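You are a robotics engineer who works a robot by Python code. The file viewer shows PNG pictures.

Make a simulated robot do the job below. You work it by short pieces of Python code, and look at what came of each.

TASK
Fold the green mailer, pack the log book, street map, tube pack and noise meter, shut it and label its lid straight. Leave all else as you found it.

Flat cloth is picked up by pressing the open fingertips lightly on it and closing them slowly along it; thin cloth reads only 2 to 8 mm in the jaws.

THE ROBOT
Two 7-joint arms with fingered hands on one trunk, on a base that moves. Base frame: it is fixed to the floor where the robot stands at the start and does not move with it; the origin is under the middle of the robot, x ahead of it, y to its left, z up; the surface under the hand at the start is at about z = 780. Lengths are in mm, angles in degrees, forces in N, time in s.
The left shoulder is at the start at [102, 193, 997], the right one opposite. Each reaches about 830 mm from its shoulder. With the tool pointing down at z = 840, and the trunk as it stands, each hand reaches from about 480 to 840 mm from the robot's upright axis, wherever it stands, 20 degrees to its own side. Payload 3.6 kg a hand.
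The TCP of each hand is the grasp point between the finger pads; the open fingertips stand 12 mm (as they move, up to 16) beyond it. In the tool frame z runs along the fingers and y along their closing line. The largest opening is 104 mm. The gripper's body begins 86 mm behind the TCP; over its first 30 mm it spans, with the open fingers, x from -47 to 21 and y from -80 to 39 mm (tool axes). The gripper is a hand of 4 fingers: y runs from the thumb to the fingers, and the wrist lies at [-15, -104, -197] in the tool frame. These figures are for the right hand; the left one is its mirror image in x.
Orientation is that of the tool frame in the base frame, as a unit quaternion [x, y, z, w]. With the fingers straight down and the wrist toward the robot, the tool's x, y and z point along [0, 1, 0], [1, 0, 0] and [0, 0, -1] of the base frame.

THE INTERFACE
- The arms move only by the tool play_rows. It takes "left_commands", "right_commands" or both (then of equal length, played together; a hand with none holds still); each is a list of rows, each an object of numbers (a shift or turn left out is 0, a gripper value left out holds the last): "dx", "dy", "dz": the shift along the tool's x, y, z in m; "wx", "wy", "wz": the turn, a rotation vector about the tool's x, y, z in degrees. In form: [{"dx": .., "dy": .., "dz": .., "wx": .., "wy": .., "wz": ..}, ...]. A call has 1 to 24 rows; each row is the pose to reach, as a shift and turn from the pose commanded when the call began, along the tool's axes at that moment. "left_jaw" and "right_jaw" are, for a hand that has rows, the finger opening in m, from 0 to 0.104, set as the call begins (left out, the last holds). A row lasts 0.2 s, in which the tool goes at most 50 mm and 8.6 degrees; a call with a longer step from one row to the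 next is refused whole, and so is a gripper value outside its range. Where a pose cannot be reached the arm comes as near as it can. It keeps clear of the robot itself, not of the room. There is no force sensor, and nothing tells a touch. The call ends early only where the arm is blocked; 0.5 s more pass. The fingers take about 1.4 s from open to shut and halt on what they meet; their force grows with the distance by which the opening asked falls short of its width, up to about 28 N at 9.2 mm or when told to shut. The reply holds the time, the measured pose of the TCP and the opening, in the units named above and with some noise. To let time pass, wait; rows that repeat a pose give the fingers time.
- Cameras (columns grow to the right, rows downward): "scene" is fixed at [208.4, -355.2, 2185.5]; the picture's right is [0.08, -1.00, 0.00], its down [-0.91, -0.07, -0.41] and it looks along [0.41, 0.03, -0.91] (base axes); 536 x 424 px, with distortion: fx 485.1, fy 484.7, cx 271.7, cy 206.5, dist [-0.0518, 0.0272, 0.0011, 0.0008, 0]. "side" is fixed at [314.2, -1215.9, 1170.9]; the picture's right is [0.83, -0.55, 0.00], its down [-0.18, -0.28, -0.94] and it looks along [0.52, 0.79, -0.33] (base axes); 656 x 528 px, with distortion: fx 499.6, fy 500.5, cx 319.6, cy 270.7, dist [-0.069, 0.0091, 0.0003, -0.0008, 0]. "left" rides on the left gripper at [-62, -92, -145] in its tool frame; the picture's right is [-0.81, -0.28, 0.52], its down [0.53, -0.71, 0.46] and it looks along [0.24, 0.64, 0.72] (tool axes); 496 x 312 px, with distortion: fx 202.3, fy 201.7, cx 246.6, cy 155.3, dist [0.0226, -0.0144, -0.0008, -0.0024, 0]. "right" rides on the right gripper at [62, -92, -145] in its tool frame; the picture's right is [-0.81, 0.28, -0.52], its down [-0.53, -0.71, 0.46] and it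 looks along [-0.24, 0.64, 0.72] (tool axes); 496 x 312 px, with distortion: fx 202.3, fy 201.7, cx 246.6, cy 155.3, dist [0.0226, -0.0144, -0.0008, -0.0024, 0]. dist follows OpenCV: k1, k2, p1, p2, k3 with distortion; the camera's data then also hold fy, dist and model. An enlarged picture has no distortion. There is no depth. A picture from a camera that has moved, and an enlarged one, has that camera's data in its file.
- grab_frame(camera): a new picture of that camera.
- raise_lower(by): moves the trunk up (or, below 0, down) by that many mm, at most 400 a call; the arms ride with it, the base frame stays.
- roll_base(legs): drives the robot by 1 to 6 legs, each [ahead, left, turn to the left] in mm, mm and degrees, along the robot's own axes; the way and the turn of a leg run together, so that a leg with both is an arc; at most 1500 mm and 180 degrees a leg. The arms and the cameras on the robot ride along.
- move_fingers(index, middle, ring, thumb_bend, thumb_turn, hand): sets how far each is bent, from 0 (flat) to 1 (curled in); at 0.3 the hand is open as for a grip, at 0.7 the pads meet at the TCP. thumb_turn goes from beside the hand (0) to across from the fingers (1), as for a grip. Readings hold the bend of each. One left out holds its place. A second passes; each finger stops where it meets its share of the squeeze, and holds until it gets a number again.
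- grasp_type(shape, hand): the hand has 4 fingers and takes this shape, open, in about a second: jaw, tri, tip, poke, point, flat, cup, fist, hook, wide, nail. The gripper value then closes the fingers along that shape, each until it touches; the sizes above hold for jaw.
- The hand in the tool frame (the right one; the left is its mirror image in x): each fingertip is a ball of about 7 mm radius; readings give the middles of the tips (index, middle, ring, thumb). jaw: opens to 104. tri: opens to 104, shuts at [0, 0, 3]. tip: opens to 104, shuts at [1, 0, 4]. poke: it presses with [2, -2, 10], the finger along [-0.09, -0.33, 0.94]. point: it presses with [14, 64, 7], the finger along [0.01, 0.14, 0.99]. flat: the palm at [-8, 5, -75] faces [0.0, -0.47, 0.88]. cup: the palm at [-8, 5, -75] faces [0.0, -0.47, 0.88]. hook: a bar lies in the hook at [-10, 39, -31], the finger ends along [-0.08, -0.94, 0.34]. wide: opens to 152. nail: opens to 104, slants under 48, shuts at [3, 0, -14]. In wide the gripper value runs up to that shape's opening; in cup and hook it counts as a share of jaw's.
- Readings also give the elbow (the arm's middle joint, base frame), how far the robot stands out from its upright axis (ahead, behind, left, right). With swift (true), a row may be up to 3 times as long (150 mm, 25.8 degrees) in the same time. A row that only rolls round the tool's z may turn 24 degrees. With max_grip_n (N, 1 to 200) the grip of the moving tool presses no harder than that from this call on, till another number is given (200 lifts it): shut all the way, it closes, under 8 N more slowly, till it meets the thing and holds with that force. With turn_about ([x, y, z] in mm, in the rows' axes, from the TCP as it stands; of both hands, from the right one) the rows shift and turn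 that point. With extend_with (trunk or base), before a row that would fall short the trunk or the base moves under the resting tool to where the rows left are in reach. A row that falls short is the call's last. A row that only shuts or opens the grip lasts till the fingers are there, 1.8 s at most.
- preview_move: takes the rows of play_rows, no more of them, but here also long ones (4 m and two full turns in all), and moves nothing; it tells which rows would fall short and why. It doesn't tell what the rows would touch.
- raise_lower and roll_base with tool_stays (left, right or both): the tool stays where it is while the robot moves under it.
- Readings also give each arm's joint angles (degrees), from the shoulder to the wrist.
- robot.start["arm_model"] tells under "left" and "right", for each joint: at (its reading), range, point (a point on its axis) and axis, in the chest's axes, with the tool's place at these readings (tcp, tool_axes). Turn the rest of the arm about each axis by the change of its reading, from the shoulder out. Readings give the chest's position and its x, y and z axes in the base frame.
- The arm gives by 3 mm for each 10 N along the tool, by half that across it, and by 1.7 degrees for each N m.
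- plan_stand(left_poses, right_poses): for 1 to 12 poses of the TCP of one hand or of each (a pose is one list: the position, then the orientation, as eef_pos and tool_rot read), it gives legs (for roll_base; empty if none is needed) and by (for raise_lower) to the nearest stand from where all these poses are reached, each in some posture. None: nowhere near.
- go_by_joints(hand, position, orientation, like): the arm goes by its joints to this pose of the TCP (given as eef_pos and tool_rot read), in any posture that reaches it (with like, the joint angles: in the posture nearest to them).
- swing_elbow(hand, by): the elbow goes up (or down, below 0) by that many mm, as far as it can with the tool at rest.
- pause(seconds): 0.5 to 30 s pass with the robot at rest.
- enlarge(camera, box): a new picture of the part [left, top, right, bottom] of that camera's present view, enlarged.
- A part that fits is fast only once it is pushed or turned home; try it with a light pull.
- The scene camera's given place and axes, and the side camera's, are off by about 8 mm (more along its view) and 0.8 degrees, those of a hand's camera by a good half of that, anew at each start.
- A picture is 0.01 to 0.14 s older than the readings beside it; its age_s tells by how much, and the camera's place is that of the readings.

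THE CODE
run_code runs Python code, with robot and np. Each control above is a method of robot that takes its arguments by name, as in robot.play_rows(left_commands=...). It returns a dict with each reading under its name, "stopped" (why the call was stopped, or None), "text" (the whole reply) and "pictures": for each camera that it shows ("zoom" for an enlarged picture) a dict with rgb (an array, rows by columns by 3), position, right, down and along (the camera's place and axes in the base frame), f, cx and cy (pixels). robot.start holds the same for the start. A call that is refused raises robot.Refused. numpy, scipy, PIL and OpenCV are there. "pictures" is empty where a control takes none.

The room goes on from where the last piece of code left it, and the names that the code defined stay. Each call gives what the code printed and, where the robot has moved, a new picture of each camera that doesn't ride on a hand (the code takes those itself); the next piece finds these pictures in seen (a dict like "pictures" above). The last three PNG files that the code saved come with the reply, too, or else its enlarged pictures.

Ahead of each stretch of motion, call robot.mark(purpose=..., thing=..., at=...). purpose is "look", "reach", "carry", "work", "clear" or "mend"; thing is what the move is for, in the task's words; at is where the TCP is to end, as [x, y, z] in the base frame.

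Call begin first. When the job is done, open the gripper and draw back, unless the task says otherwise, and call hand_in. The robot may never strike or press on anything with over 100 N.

Request:
begin()

```text
The code runs in /workdir/runs/start0.
t: 0.0
left_eef_pos: [505.5, 187.6, 922.4]
left_tool_rot: [0.707, 0.707, -0.001, 0.0]
left_grip_width: 103.8
left_shape: jaw
left_bend: [0.3, 0.3, 0.3, 0.3, 0.97]
left_fingertips: [[-4.9, 57.2, 3.0], [11.8, 59.2, 4.1], [27.6, 60.1, -0.2], [0.0, -59.6, 2.2]]
left_joint angles: [103.6, 44.8, -32.6, 126.4, 59.3, -115.2, 53.3]
left_elbow: [324.0, 402.9, 922.6]
right_eef_pos: [471.6, -215.3, 947.4]
right_tool_rot: [0.707, 0.708, 0.0, 0.0]
right_grip_width: 103.5
right_shape: jaw
right_bend: [0.3, 0.3, 0.3, 0.3, 0.97]
right_fingertips: [[6.6, 58.5, 3.5], [-11.1, 59.3, 3.7], [-27.9, 59.3, 0.7], [-0.6, -59.5, 2.5]]
right_joint angles: [106.9, 53.1, -29.6, 130.7, 70.2, -115.2, 55.5]
right_elbow: [297.2, -434.0, 949.7]
trunk travel left (down, up): [-225.0, 311.0]
robot x, y, heading: [-0.7, -2.3, 0.0]
stands out: [582.0, 294.0, 477.0, 511.0]
chest position: [85.6, -0.2, 1010.6]
chest axes: [[0.7872, 0.0, -0.6166], [0.0, 1.0, 0.0], [0.6166, 0.0, 0.7872]]
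at 0 s; pictures: scene, side
```

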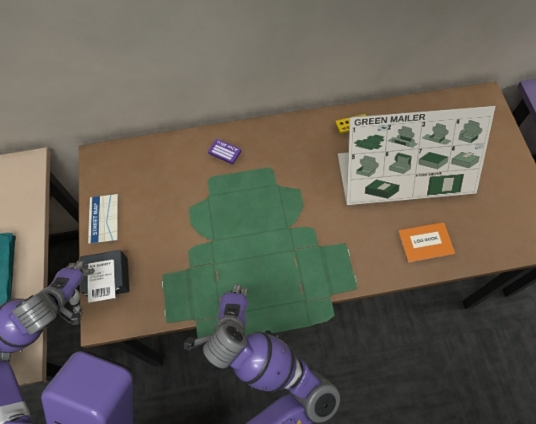

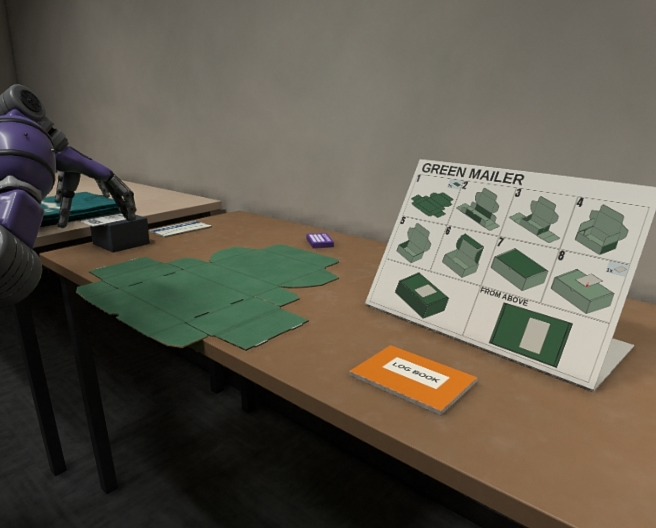

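```python
from PIL import Image
import cv2, os
def save(p,name):
    Image.fromarray(p['rgb']).save(name)
print(robot.start.keys())
r=robot.enlarge(camera='side',box=[360,150,656,400]); save(r['pictures']['zoom'],'a.png')
print({k:(v if k!='rgb' else v.shape) for k,v in r['pictures']['zoom'].items()})
r=robot.enlarge(camera='scene',box=[330,95,500,215]); save(r['pictures']['zoom'],'b.png')
r=robot.enlarge(camera='scene',box=[150,155,370,345]); save(r['pictures']['zoom'],'c.png')
print(robot.start['arm_model'])
```

```text
dict_keys(['stopped', 'text', 't', 'left_eef_pos', 'left_tool_rot', 'left_grip_width', 'left_shape', 'left_bend', 'left_fingertips', 'left_joint angles', 'left_elbow', 'right_eef_pos', 'right_tool_rot', 'right_grip_width', 'right_shape', 'right_bend', 'right_fingertips', 'right_joint angles', 'right_elbow', 'trunk travel left (down, up)', 'robot x, y, heading', 'stands out', 'chest position', 'chest axes', 'pictures', 'arm_model'])
{'position': array([  314.2, -1215.9,  1170.9]), 'right': array([ 0.8327, -0.5537,  0.    ]), 'down': array([-0.1834, -0.2758, -0.9436]), 'along': array([ 0.5225,  0.7857, -0.3312]), 'f': 1016.8, 'cx': -68.9, 'cy': 254.7, 'age_s': 0.104, 'rgb': (527, 656, 3)}
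{'left': {'at': [103.56, 44.78, -32.58, 126.38, 59.34, -115.17, 53.29], 'range': [[-66.0, 170.0], [-23.0, 147.0], [-147.0, 147.0], [2.0, 144.0], [-164.0, 164.0], [-115.0, 115.0], [-172.0, 172.0]], 'point': [[20.0, 124.6, 0.0], [20.0, 192.6, 0.0], [84.6, 258.5, 15.6], [240.3, 401.2, 78.4], [234.4, 344.3, 156.3], [181.2, 202.2, 280.1], [234.4, 202.2, 266.0]], 'axis': [[0.0, -1.0, 0.0], [-0.2345, 0.0, 0.9721], [-0.69, -0.7044, -0.1665], [0.7033, -0.5981, -0.3843], [0.2715, 0.7256, -0.6323], [-0.2065, -0.5978, -0.7746], [-0.9663, -0.0001, 0.2576]], 'slides': [False, False, False, False, False, False, False], 'tcp': [385.1, 187.2, 189.3], 'tool_axes': [[-0.0001, 1.0, 0.0], [0.7872, 0.0001, 0.6167], [0.6167, 0.0001, -0.7872]]}, 'right': {'at': [106.93, 53.14, -29.64, 130.66, 70.21, -115.17, 55.55], 'range': [[-66.0, 170.0], [-23.0, 147.0], [-147.0, 147.0], [2.0, 144.0], [-164.0, 164.0], [-115.0, 115.0], [-172.0, 172.0]], 'point': [[20.0, -124.6, 0.0], [20.0, -192.6, 0.0], [73.7, -267.5, 16.4], [202.7, -433.6, 82.1], [192.1, -376.9, 159.7], [137.5, -230.7, 278.0], [190.6, -230.7, 263.8]], 'axis': [[0.0, -1.0, 0.0], [0.2912, 0.0, -0.9567], [0.5739, -0.8001, 0.1747], [-0.8093, -0.5214, 0.2706], [-0.2787, 0.7463, 0.6044], [0.2125, -0.5658, 0.7967], [0.9662, -0.0001, -0.2578]], 'slides': [False, False, False, False, False, False, False], 'tcp': [341.3, -215.7, 187.1], 'tool_axes': [[0.0002, 1.0, 0.0001], [0.7874, -0.0002, 0.6165], [0.6165, 0.0, -0.7874]]}}
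at 0 s; pictures: a.png, b.png, c.png
```

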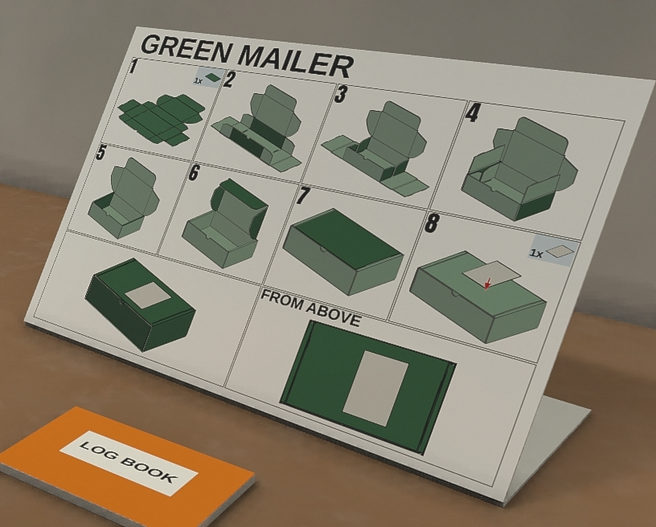

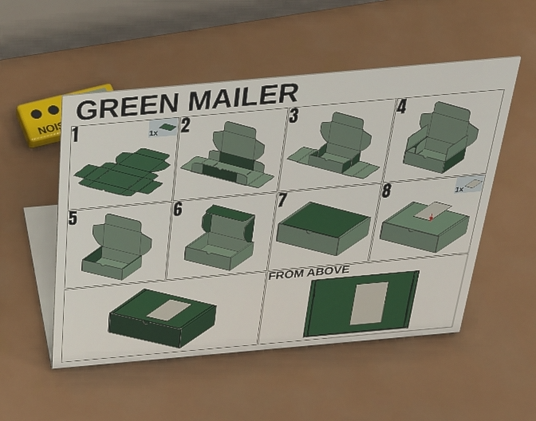

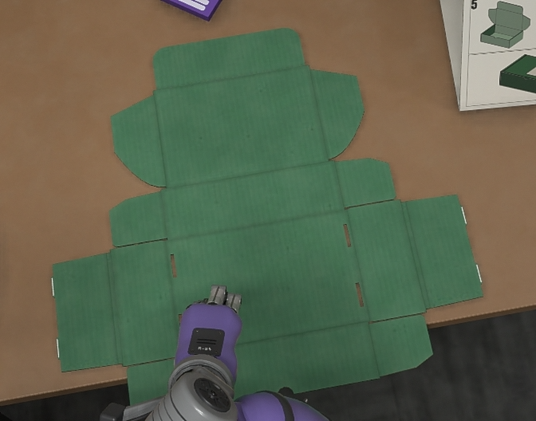

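```python
def zoom(cam,box,name,scale=1.5):
    r=robot.enlarge(camera=cam,box=box); p=r['pictures']['zoom']
    im=Image.fromarray(p['rgb']); im=im.resize((int(im.width*scale),int(im.height*scale)),Image.LANCZOS); im.save(name); return p
zoom('side',[400,175,515,265],'a.png')
zoom('side',[490,185,640,305],'b.png')
zoom('side',[385,215,500,325],'c.png')
```

```text
at 0 s; pictures: a.png, b.png, c.png
```

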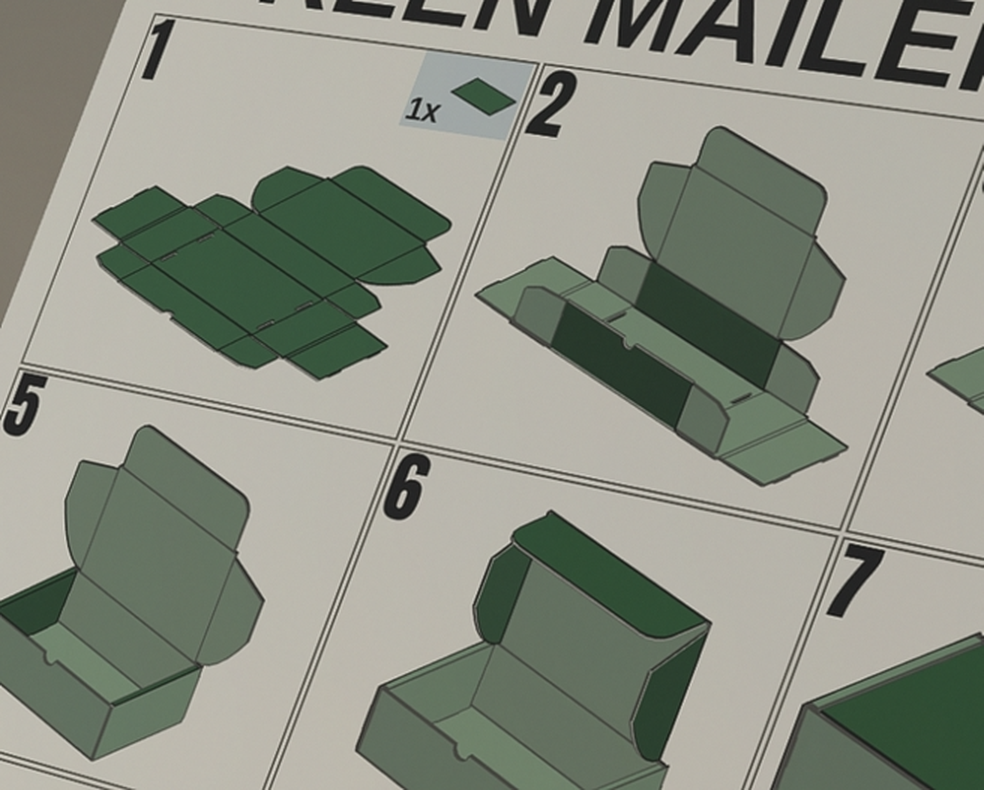

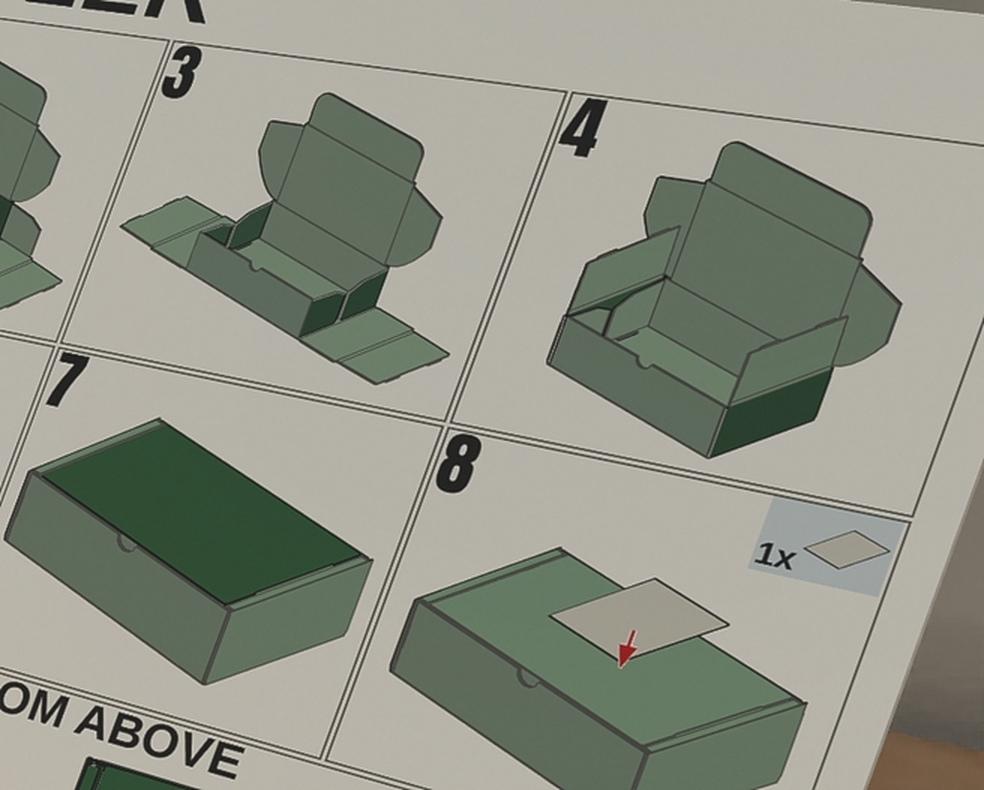

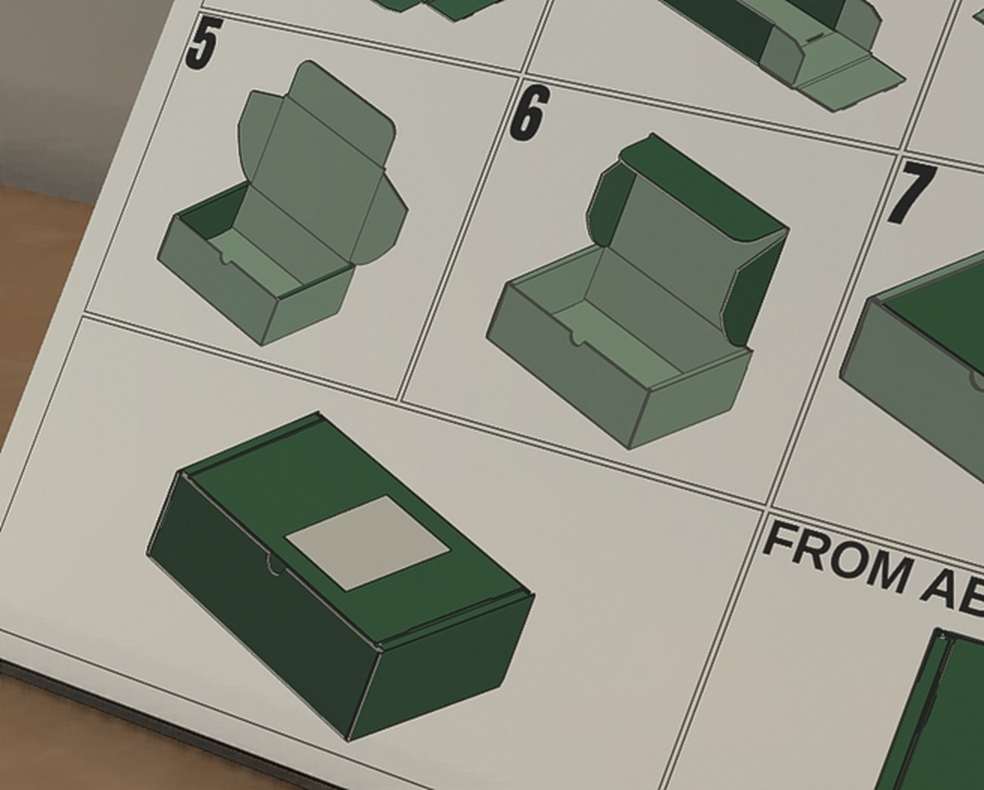

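```python
zoom('scene',[55,180,165,325],'a.png')
zoom('side',[50,185,230,285],'b.png')
zoom('side',[60,225,350,365],'c.png')
```

```text
at 0 s; pictures: a.png, b.png, c.png
```

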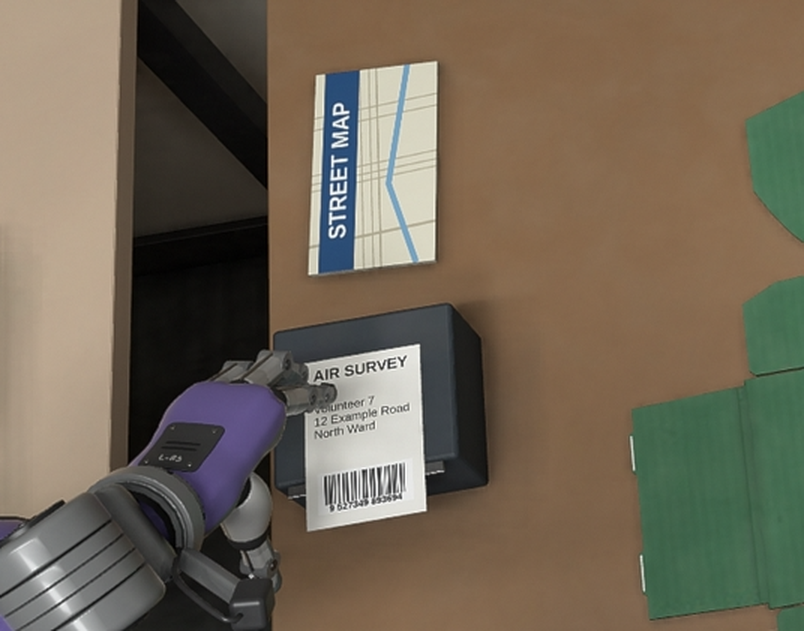

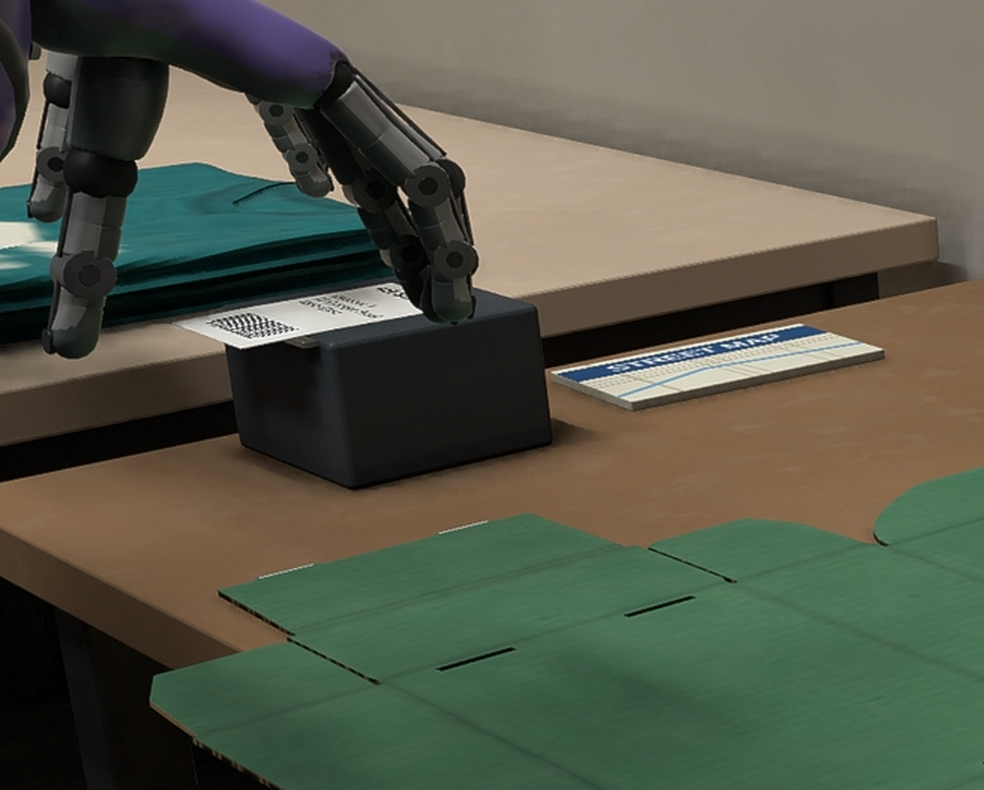

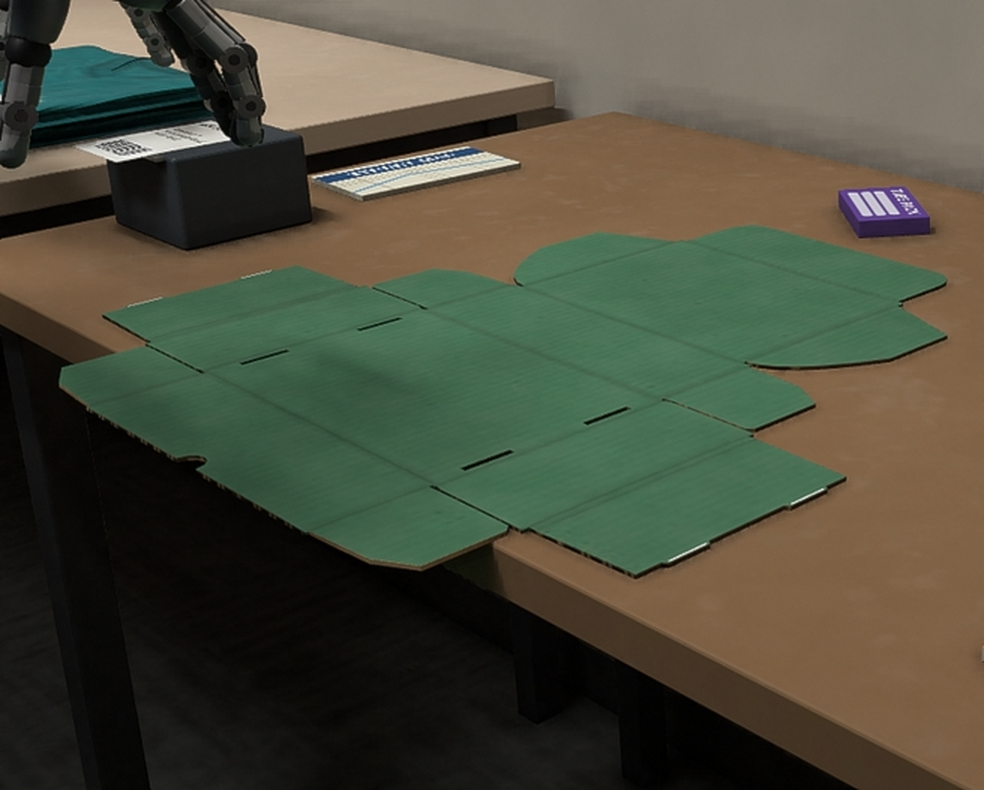

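```python
def grab(cam,name=None,scale=2):
    r=robot.grab_frame(camera=cam); p=r['pictures'][cam]
    if name:
        im=Image.fromarray(p['rgb']); im=im.resize((int(im.width*scale),int(im.height*scale)),Image.LANCZOS); im.save(name)
    return p
pl=grab('left','a.png'); pr=grab('right','b.png'); ps=grab('scene','c.png')
for p in (pl,pr,ps): print({k:(v if k!='rgb' else v.shape) for k,v in p.items()})
```

```text
{'position': array([ 414.1,  125.3, 1064.7]), 'right': array([-0.2743, -0.8109, -0.5169]), 'down': array([-0.7138,  0.5319, -0.4557]), 'along': array([ 0.6443,  0.244 , -0.7248]), 'f': 202.3, 'cx': 246.6, 'cy': 155.3, 'fy': 201.7, 'dist': array([ 0.0226, -0.0144, -0.0008, -0.0024,  0.    ]), 'model': 'radial', 'age_s': 0.079, 'rgb': (312, 496, 3)}
{'position': array([ 378. , -153.7, 1091.8]), 'right': array([ 0.275 , -0.8101,  0.5178]), 'down': array([-0.7127, -0.5333, -0.4558]), 'along': array([ 0.6454, -0.2437, -0.724 ]), 'f': 202.3, 'cx': 246.6, 'cy': 155.3, 'fy': 201.7, 'dist': array([ 0.0226, -0.0144, -0.0008, -0.0024,  0.    ]), 'model': 'radial', 'age_s': 0.086, 'rgb': (312, 496, 3)}
{'position': array([ 208.4, -355.2, 2185.5]), 'right': array([ 0.0815, -0.9967,  0.    ]), 'down': array([-0.9069, -0.0741, -0.4147]), 'along': array([ 0.4133,  0.0338, -0.91  ]), 'f': 485.1, 'cx': 271.7, 'cy': 206.5, 'fy': 484.7, 'dist': array([-0.0518,  0.0272,  0.0011,  0.0008,  0.    ]), 'model': 'radial', 'age_s': 0.097, 'rgb': (424, 536, 3)}
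at 0 s; pictures: a.png, b.png, c.png
```

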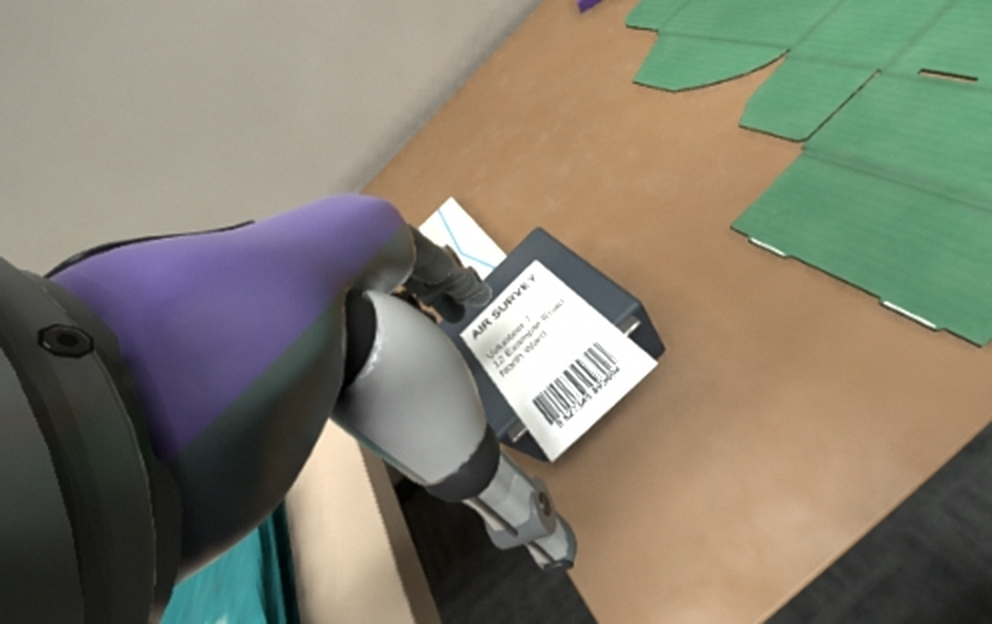

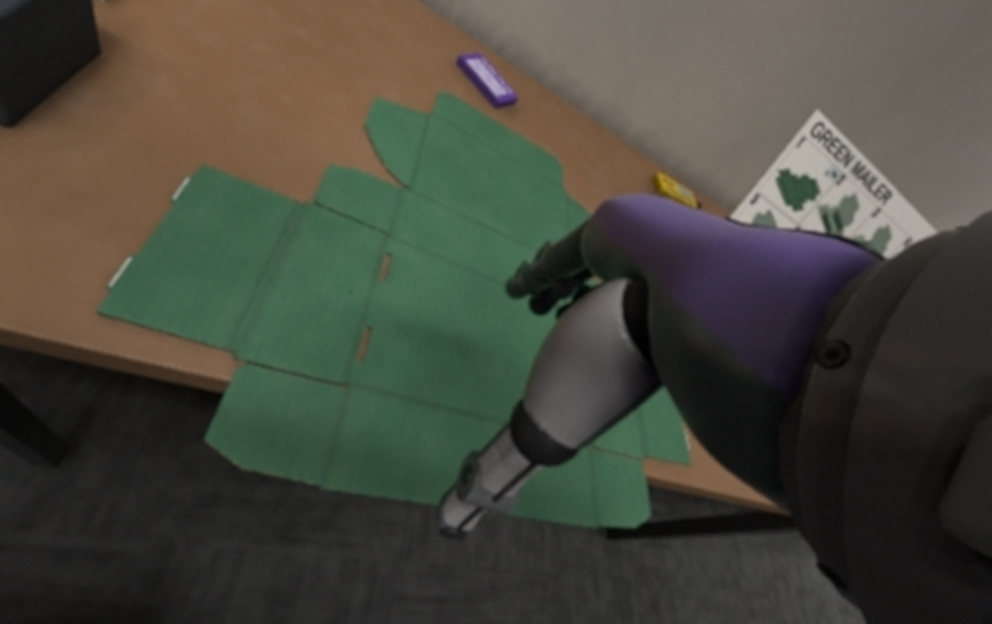

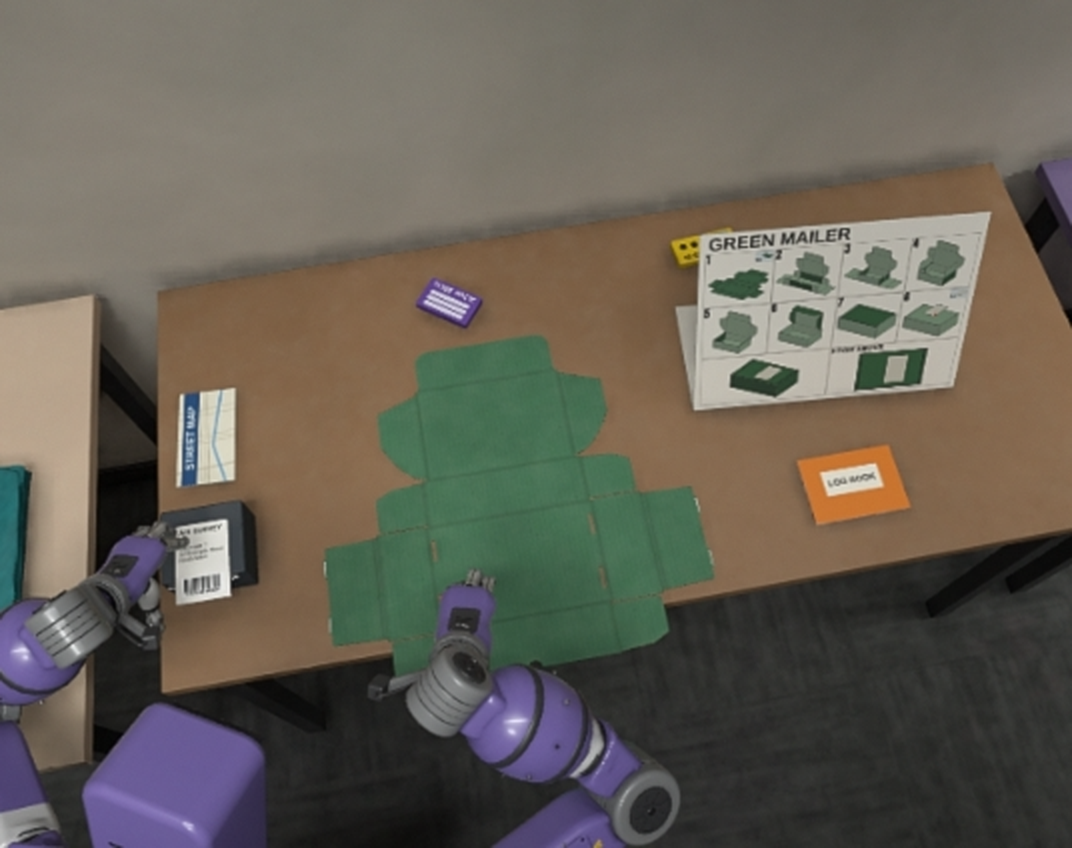

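```python
from scipy.spatial.transform import Rotation as Rot, Slerp
from PIL import ImageDraw
np.set_printoptions(precision=1,suppress=True,linewidth=160)
def Kd(p):
    K=np.array([[p['f'],0,p['cx']],[0,p.get('fy',p['f']),p['cy']],[0,0,1.]]); d=np.array(p.get('dist',np.zeros(5)),float); return K,d
def Rc(p):
    R=np.array([p['right'],p['down'],p['along']],float)
    u,s,vt=np.linalg.svd(R); return u@vt
def proj(p,X):
    X=np.atleast_2d(np.array(X,float)); K,d=Kd(p)
    c=(X-p['position'])@Rc(p).T
    x=c[:,0]/c[:,2]; y=c[:,1]/c[:,2]; r2=x*x+y*y
    k=1+d[0]*r2+d[1]*r2*r2
    xd=x*k+2*d[2]*x*y+d[3]*(r2+2*x*x); yd=y*k+d[2]*(r2+2*y*y)+2*d[3]*x*y
    return np.stack([K[0,0]*xd+K[0,2],K[1,1]*yd+K[1,2]],1)
def ray(p,uv):
    K,d=Kd(p); n=cv2.undistortPoints(np.array(uv,float).reshape(-1,1,2),K,d).reshape(-1,2)
    v=np.c_[n,np.ones(len(n))]@Rc(p); return v/np.linalg.norm(v,axis=1)[:,None]
def onz(p,uv,z):
    v=ray(p,uv); o=np.array(p['position']); t=(z-o[2])/v[:,2]; return o+v*t[:,None]
def tri(obs):
    A=np.zeros((3,3));b=np.zeros(3); L=[]
    for p,uv in obs:
        v=ray(p,uv)[0]; M=np.eye(3)-np.outer(v,v); A+=M; b+=M@p['position']; L.append((M,p['position']))
    X=np.linalg.solve(A,b); return X,[round(float(np.linalg.norm(M@(X-o))),1) for M,o in L]
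def ortho(p,x0,x1,y0,y1,z,s=1.5):
    xs=np.arange(x1,x0,-1/s); ys=np.arange(y1,y0,-1/s)
    XX,YY=np.meshgrid(xs,ys,indexing='ij'); P=np.stack([XX.ravel(),YY.ravel(),np.full(XX.size,z)],1)
    uv=proj(p,P).astype(np.float32).reshape(XX.shape+(2,))
    return cv2.remap(p['rgb'],uv[...,0],uv[...,1],cv2.INTER_CUBIC)
def gridimg(im,x1,y1,s,step=50):
    im=Image.fromarray(im); d=ImageDraw.Draw(im)
    for x in np.arange(np.floor(x1/step)*step,x1-im.height/s,-step):
        r=(x1-x)*s; d.line([(0,r),(12,r)],fill=(255,255,0)); d.text((14,r-5),str(int(x)),fill=(255,255,0))
        for y in np.arange(np.floor(y1/step)*step,y1-im.width/s,-step):
            c=(y1-y)*s; d.line([(c-2,r),(c+2,r)],fill=(255,255,0)); d.line([(c,r-2),(c,r+2)],fill=(255,255,0))
    for y in np.arange(np.floor(y1/step)*step,y1-im.width/s,-step):
        c=(y1-y)*s; d.text((c-10,2),str(int(y)),fill=(255,255,0))
    return im
def Z(cam,box): return robot.enlarge(camera=cam,box=box)['pictures']['zoom']
z1=Z('scene',[150,155,370,345]); z2=Z('side',[60,225,350,365])
gridimg(ortho(z1,350,1000,-650,50,783),1000,50,1.5).save('a.png')
gridimg(ortho(z2,350,1000,-650,50,783),1000,50,1.5).save('b.png')
gridimg(ortho(pr,350,1000,-650,50,783),1000,50,1.5).save('c.png')
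```

```text
at 0 s; pictures: a.png, b.png, c.png
```

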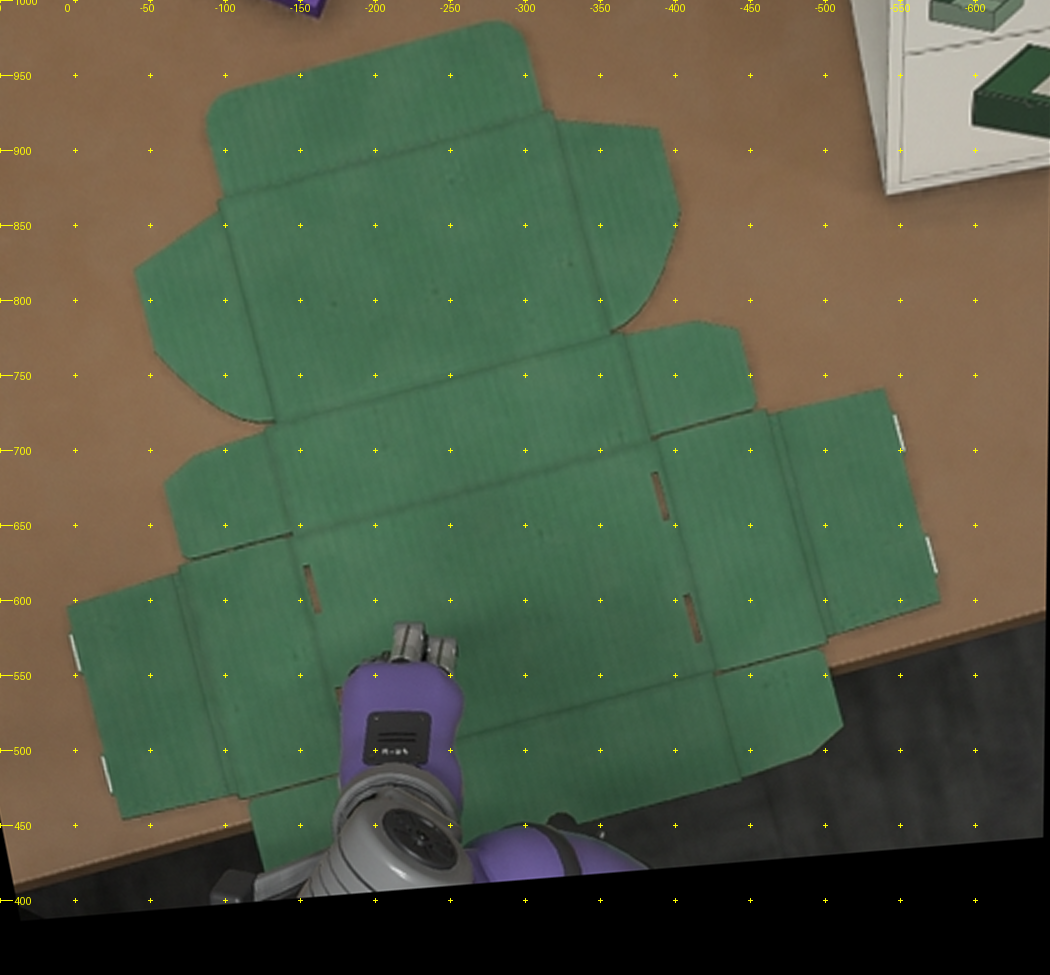

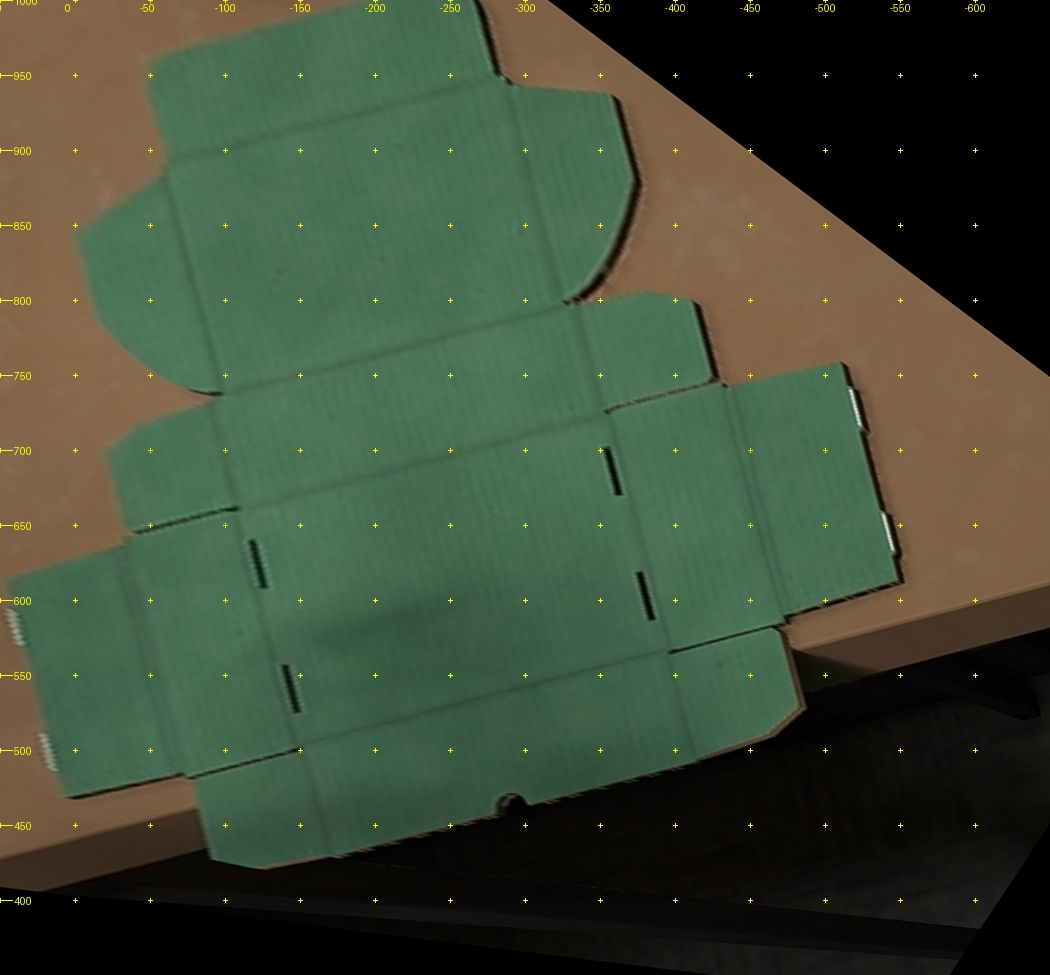

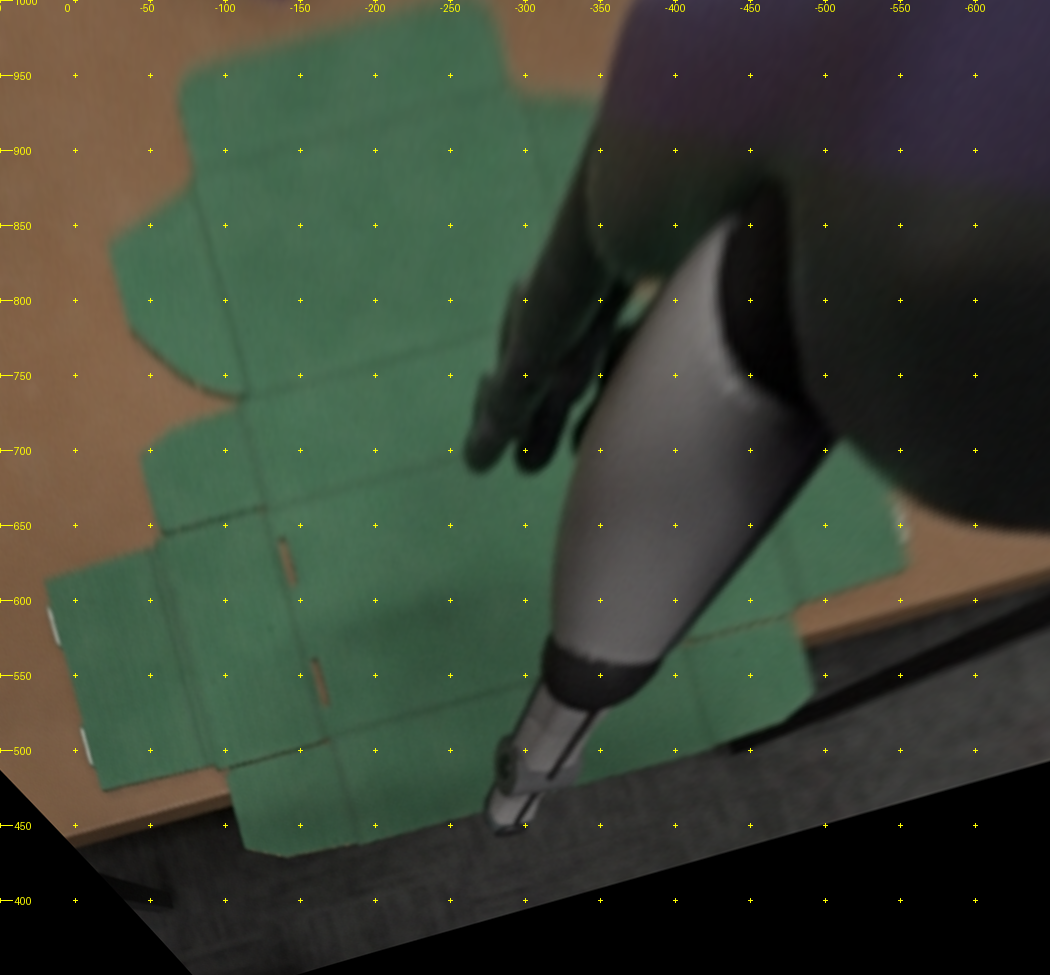

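```python
gridimg(ortho(pl,350,1000,-350,350,783),1000,350,1.5).save('a.png')
zf=Z('side',[50,170,160,258]); Image.fromarray(zf['rgb']).resize((1312,1050),Image.LANCZOS).save('b.png'); print(zf['rgb'].shape)
def tips(r,h):
    R=Rot.from_quat(r[h+'_tool_rot']); return np.array(r[h+'_eef_pos'])+R.apply(np.array(r[h+'_fingertips']))
S=robot.start
print(tips(S,'right'),tips(S,'left'))
print(proj(zf,tips(S,'right'))*2,proj(zf,tips(S,'left'))*2)
zr=Z('right',[200,100,320,290]); Image.fromarray(zr['rgb']).resize((zr['rgb'].shape[1]*2,zr['rgb'].shape[0]*2),Image.LANCZOS).save('c.png')
print(proj(zr,tips(S,'right'))*2)
```

```text
(527, 656, 3)
[[ 530.1 -208.6  943.9]
 [ 530.9 -226.3  943.7]
 [ 530.9 -243.1  946.7]
 [ 412.1 -216.   944.9]] [[562.7 182.7 919.3]
 [564.7 199.4 918.2]
 [565.6 215.2 922.5]
 [445.9 187.6 920.3]]
[[944.6 586.3]
 [976.  607. ]
 [999.5 609.1]
 [191.9 683.8]] [[678.8 344.3]
 [673.2 336.7]
 [660.3 307.6]
 [111.3 392.8]]
[[481.2 146.1]
 [523.5 173.4]
 [567.5 195.8]
 [376.5 532.7]]
at 0 s; pictures: a.png, b.png, c.png
```

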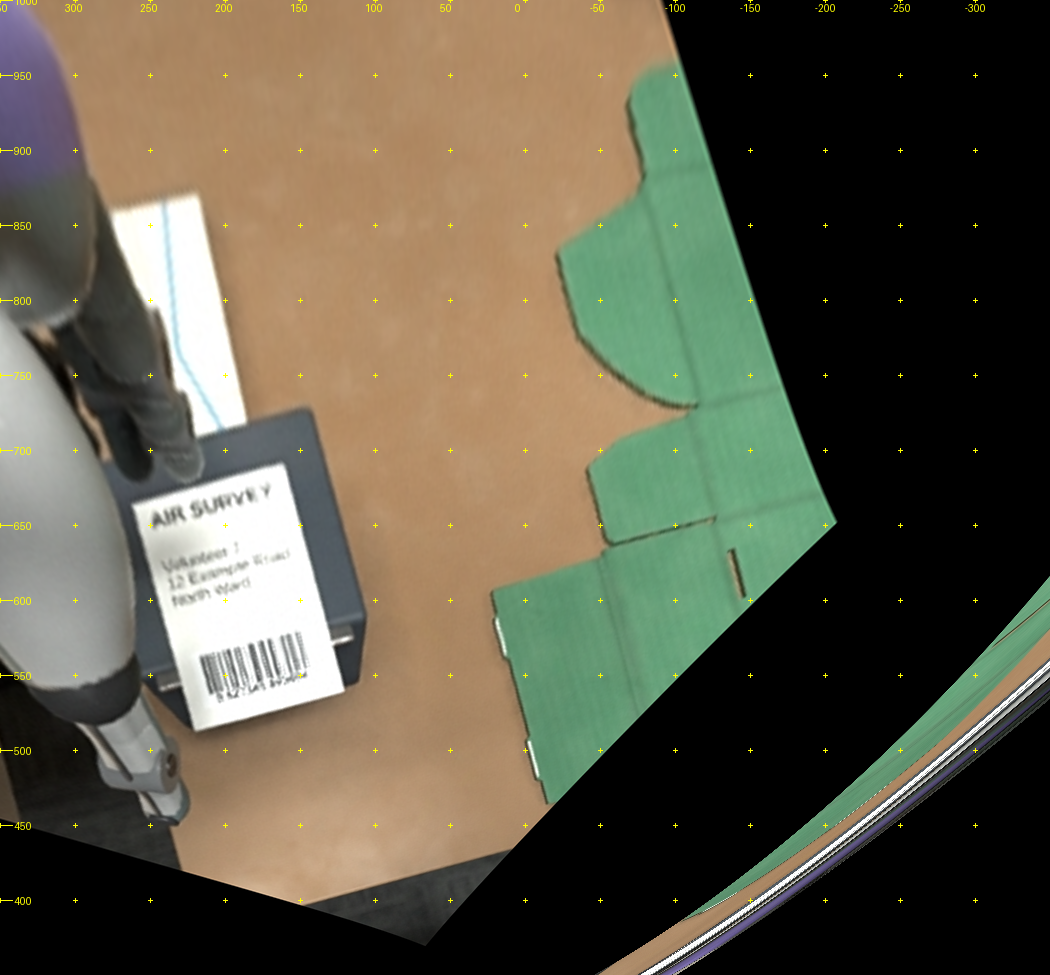

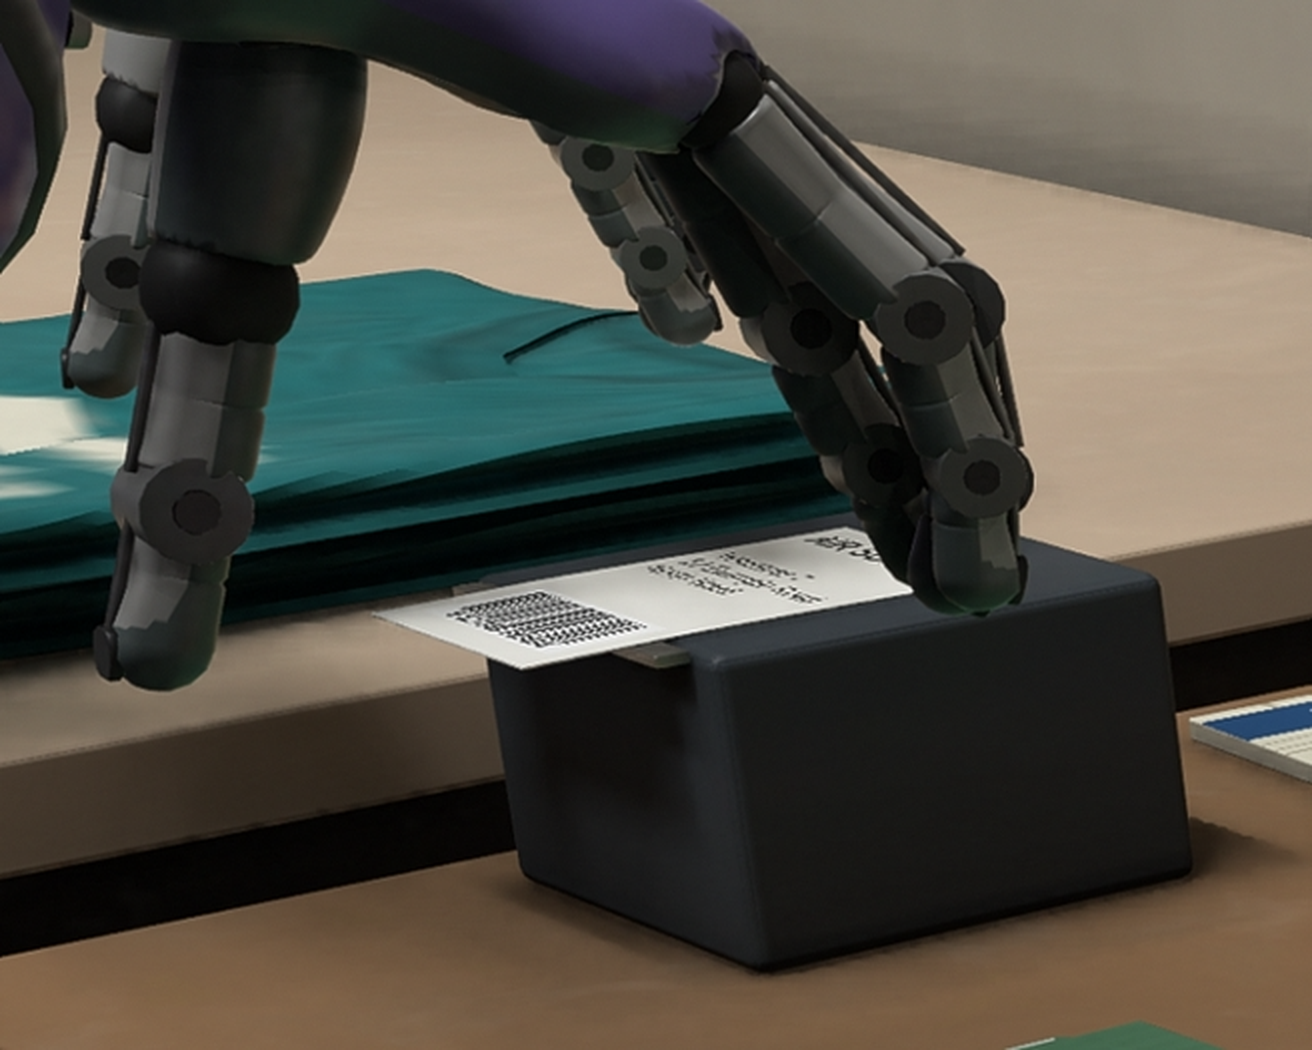

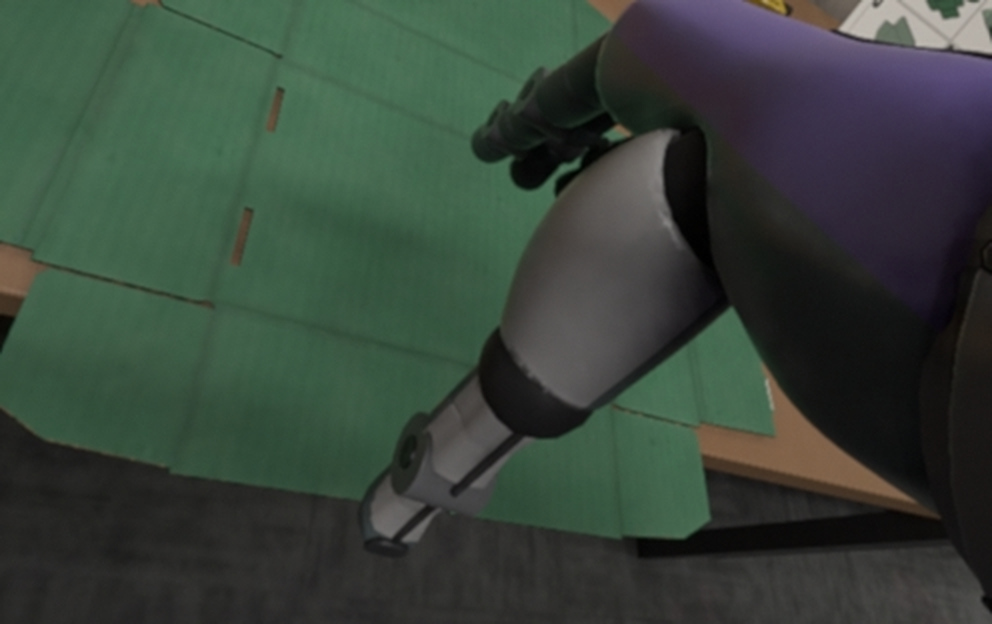

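```python
from scipy.optimize import least_squares
def o2uv(p,c,r,x1=1000,y1=50,s=1.5,z=783): return proj(p,[[x1-r/s,y1-c/s,z]])[0]
OBS=[]  # cam, pic, uv, point id, sigma(px)
def lite(p): return {k:v for k,v in p.items() if k!='rgb'}
A={1:(312,589),3:(660,496),4:(692,618),5:(67,606),6:(122,820),7:(884,388),8:(941,602),9:(134,269),10:(658,129),11:(292,534),12:(714,674),14:(843,725)}
B={1:(258,564),2:(291,688),3:(613,471),4:(645,596),5:(6,581),6:(67,797),7:(843,362),8:(902,580),9:(75,236),10:(613,95),11:(238,508),12:(669,652),13:(298,750),14:(803,708)}
C={1:(288,561),2:(320,682),5:(45,580),6:(103,791),8:(907,569),9:(110,243),11:(267,507),13:(328,740),14:(814,690)}
D={1:(738,573),5:(493,592),6:(549,804),9:(559,251),11:(716,518)}
for k,v in A.items(): OBS.append(('scene',lite(z1),o2uv(z1,*v),k,0.8))
for k,v in B.items(): OBS.append(('side',lite(z2),o2uv(z2,*v),k,0.8))
for k,v in C.items(): OBS.append(('right',lite(pr),o2uv(pr,*v),k,0.5))
for k,v in D.items(): OBS.append(('left',lite(pl),o2uv(pl,*v,y1=350),k,0.5))
FIX={'rt':tips(S,'right')[3],'lt':tips(S,'left')[3],'li':tips(S,'left')[0],'ri':tips(S,'right')[0],'rm':tips(S,'right')[1],'rr':tips(S,'right')[2]}
OBS+= [('side',lite(zf),np.array([163,645])/2,'rt',4),('side',lite(zf),np.array([102,362])/2,'lt',4),('side',lite(zf),np.array([680,310])/2,'li',4),('side',lite(zf),np.array([976,570])/2,'rr',5)]
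OBS+= [('right',lite(zr),np.array([490,143])/2,'ri',2),('right',lite(zr),np.array([530,170])/2,'rm',2)]
# label corners
zl=Z('scene',[55,180,165,325])
OBS+= [('scene',lite(zl),np.array([426,511])/1.5,'L1',1),('scene',lite(zl),np.array([307,531])/1.5,'L2',1),('scene',lite(zl),np.array([419,344])/1.5,'L3',1)]
OBS+= [('side',lite(zf),np.array([524,668])/2,'L1',1),('side',lite(zf),np.array([373,613])/2,'L2',1),('side',lite(zf),np.array([850,527])/2,'L4',1)]
for k,v in {'L1':(344,691),'L2':(194,731),'L3':(284,463),'L4':(132,505)}.items(): OBS.append(('left',lite(pl),o2uv(pl,*v,y1=350),k,0.5))
CAMS=['scene','side','left','right']; CAL={c:np.zeros(6) for c in CAMS}
def fix(p,cam,c=None):
    c=CAL[cam] if c is None else c
    R=Rc(p); q=dict(p); q['position']=np.array(p['position'])+c[:3]@R
    R2=Rot.from_rotvec(np.radians(c[3:])).as_matrix()@R; q['right'],q['down'],q['along']=R2; return q
PLANE=set(range(1,100))
def BA(verbose=True,zp=(783,2.0)):
    global PTS,ZB
    ids=[k for k in dict.fromkeys(o[3] for o in OBS) if k not in FIX]
    X0=[]
    for k in ids:
        ob=[(o[1],o[2]) for o in OBS if o[3]==k]
        X0.append(onz(ob[0][0],ob[0][1],783)[0] if k in PLANE else tri(ob)[0])
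    def res(x):
        cal={c:x[6*i:6*i+6] for i,c in enumerate(CAMS)}; zb=x[24]; P=dict(zip(ids,x[25:].reshape(-1,3))); P.update(FIX); r=[]
        for cam,p,uv,k,sg in OBS: r+=list((proj(fix(p,cam,cal[cam]),P[k])[0]-uv)/sg)
        for c in CAMS:
            f=1 if c in('scene','side') else .55
            r+=list(cal[c][:3]/(np.array([5,5,9])*f))+list(cal[c][3:]/(0.6*f))
        r+=[(P[k][2]-zb)/0.3 for k in ids if k in PLANE]+[(zb-zp[0])/zp[1]]
        return np.array(r)
    s=least_squares(res,np.r_[np.concatenate([CAL[c] for c in CAMS]),783,np.ravel(X0)])
    for i,c in enumerate(CAMS): CAL[c]=s.x[6*i:6*i+6]
    ZB=s.x[24]; PTS=dict(zip(ids,s.x[25:].reshape(-1,3)))
    cov=np.linalg.inv(s.jac.T@s.jac); sd=np.sqrt(np.diag(cov))
    if verbose:
        print({c:np.round(CAL[c],2).tolist() for c in CAMS},'zb',ZB,sd[24],'cost',s.cost,len(s.fun))
        for i,k in enumerate(ids): print(k,PTS[k],sd[25+3*i:28+3*i])
        rr=s.fun[:2*len(OBS)].reshape(-1,2); print([(o[0],o[3],np.round(e,1).tolist()) for o,e in zip(OBS,rr) if np.abs(e).max()>1.8])
BA()
```

```text
{'scene': [-3.9, -2.51, 9.87, -0.43, 0.55, 0.05], 'side': [8.09, 1.19, 10.23, 0.18, 0.43, 0.15], 'left': [-2.63, -1.51, 3.44, 0.0, -0.11, -0.1], 'right': [-3.25, 0.52, -7.93, 0.39, -0.08, -0.14]} zb 782.9732075716065 1.0106699779771975 cost 16.93829133109769 151
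1 [ 620.6 -139.6  783. ] [1.1 1.3 1. ]
3 [ 683.3 -370.4  783. ] [1.5 1.8 1. ]
4 [ 601.9 -391.9  783.1] [1.3 1.8 1. ]
5 [608.3  23.6 783. ] [1.1 1.6 1. ]
6 [467.1 -13.8 782.9] [0.8 1.4 1. ]
7 [ 756.  -519.2  783. ] [1.9 2.2 1.1]
8 [ 614.1 -557.8  782.9] [1.5 2.1 1.1]
9 [833.5 -20.6 783. ] [1.9 1.7 1.1]
10 [ 928.6 -368.6  783. ] [2.5 2.1 1.1]
11 [ 657.3 -125.4  782.9] [1.2 1.4 1. ]
12 [ 565.4 -407.   783. ] [1.2 1.8 1. ]
14 [ 530.7 -493.   782.9] [1.2 1.9 1. ]
2 [ 539.6 -160.6  782.9] [1.  1.3 1. ]
13 [ 499.7 -165.6  783. ] [0.9 1.2 1. ]
L1 [510.8 123.9 855. ] [0.9 1.8 1. ]
L2 [491.4 198.1 854.7] [1.  2.1 1.1]
L3 [619.9 152.8 858.7] [1.9 1.9 2.3]
L4 [602.6 228.3 855.1] [1.3 2.4 1.1]
[]
at 0 s; pictures: 018_zoom.png
```

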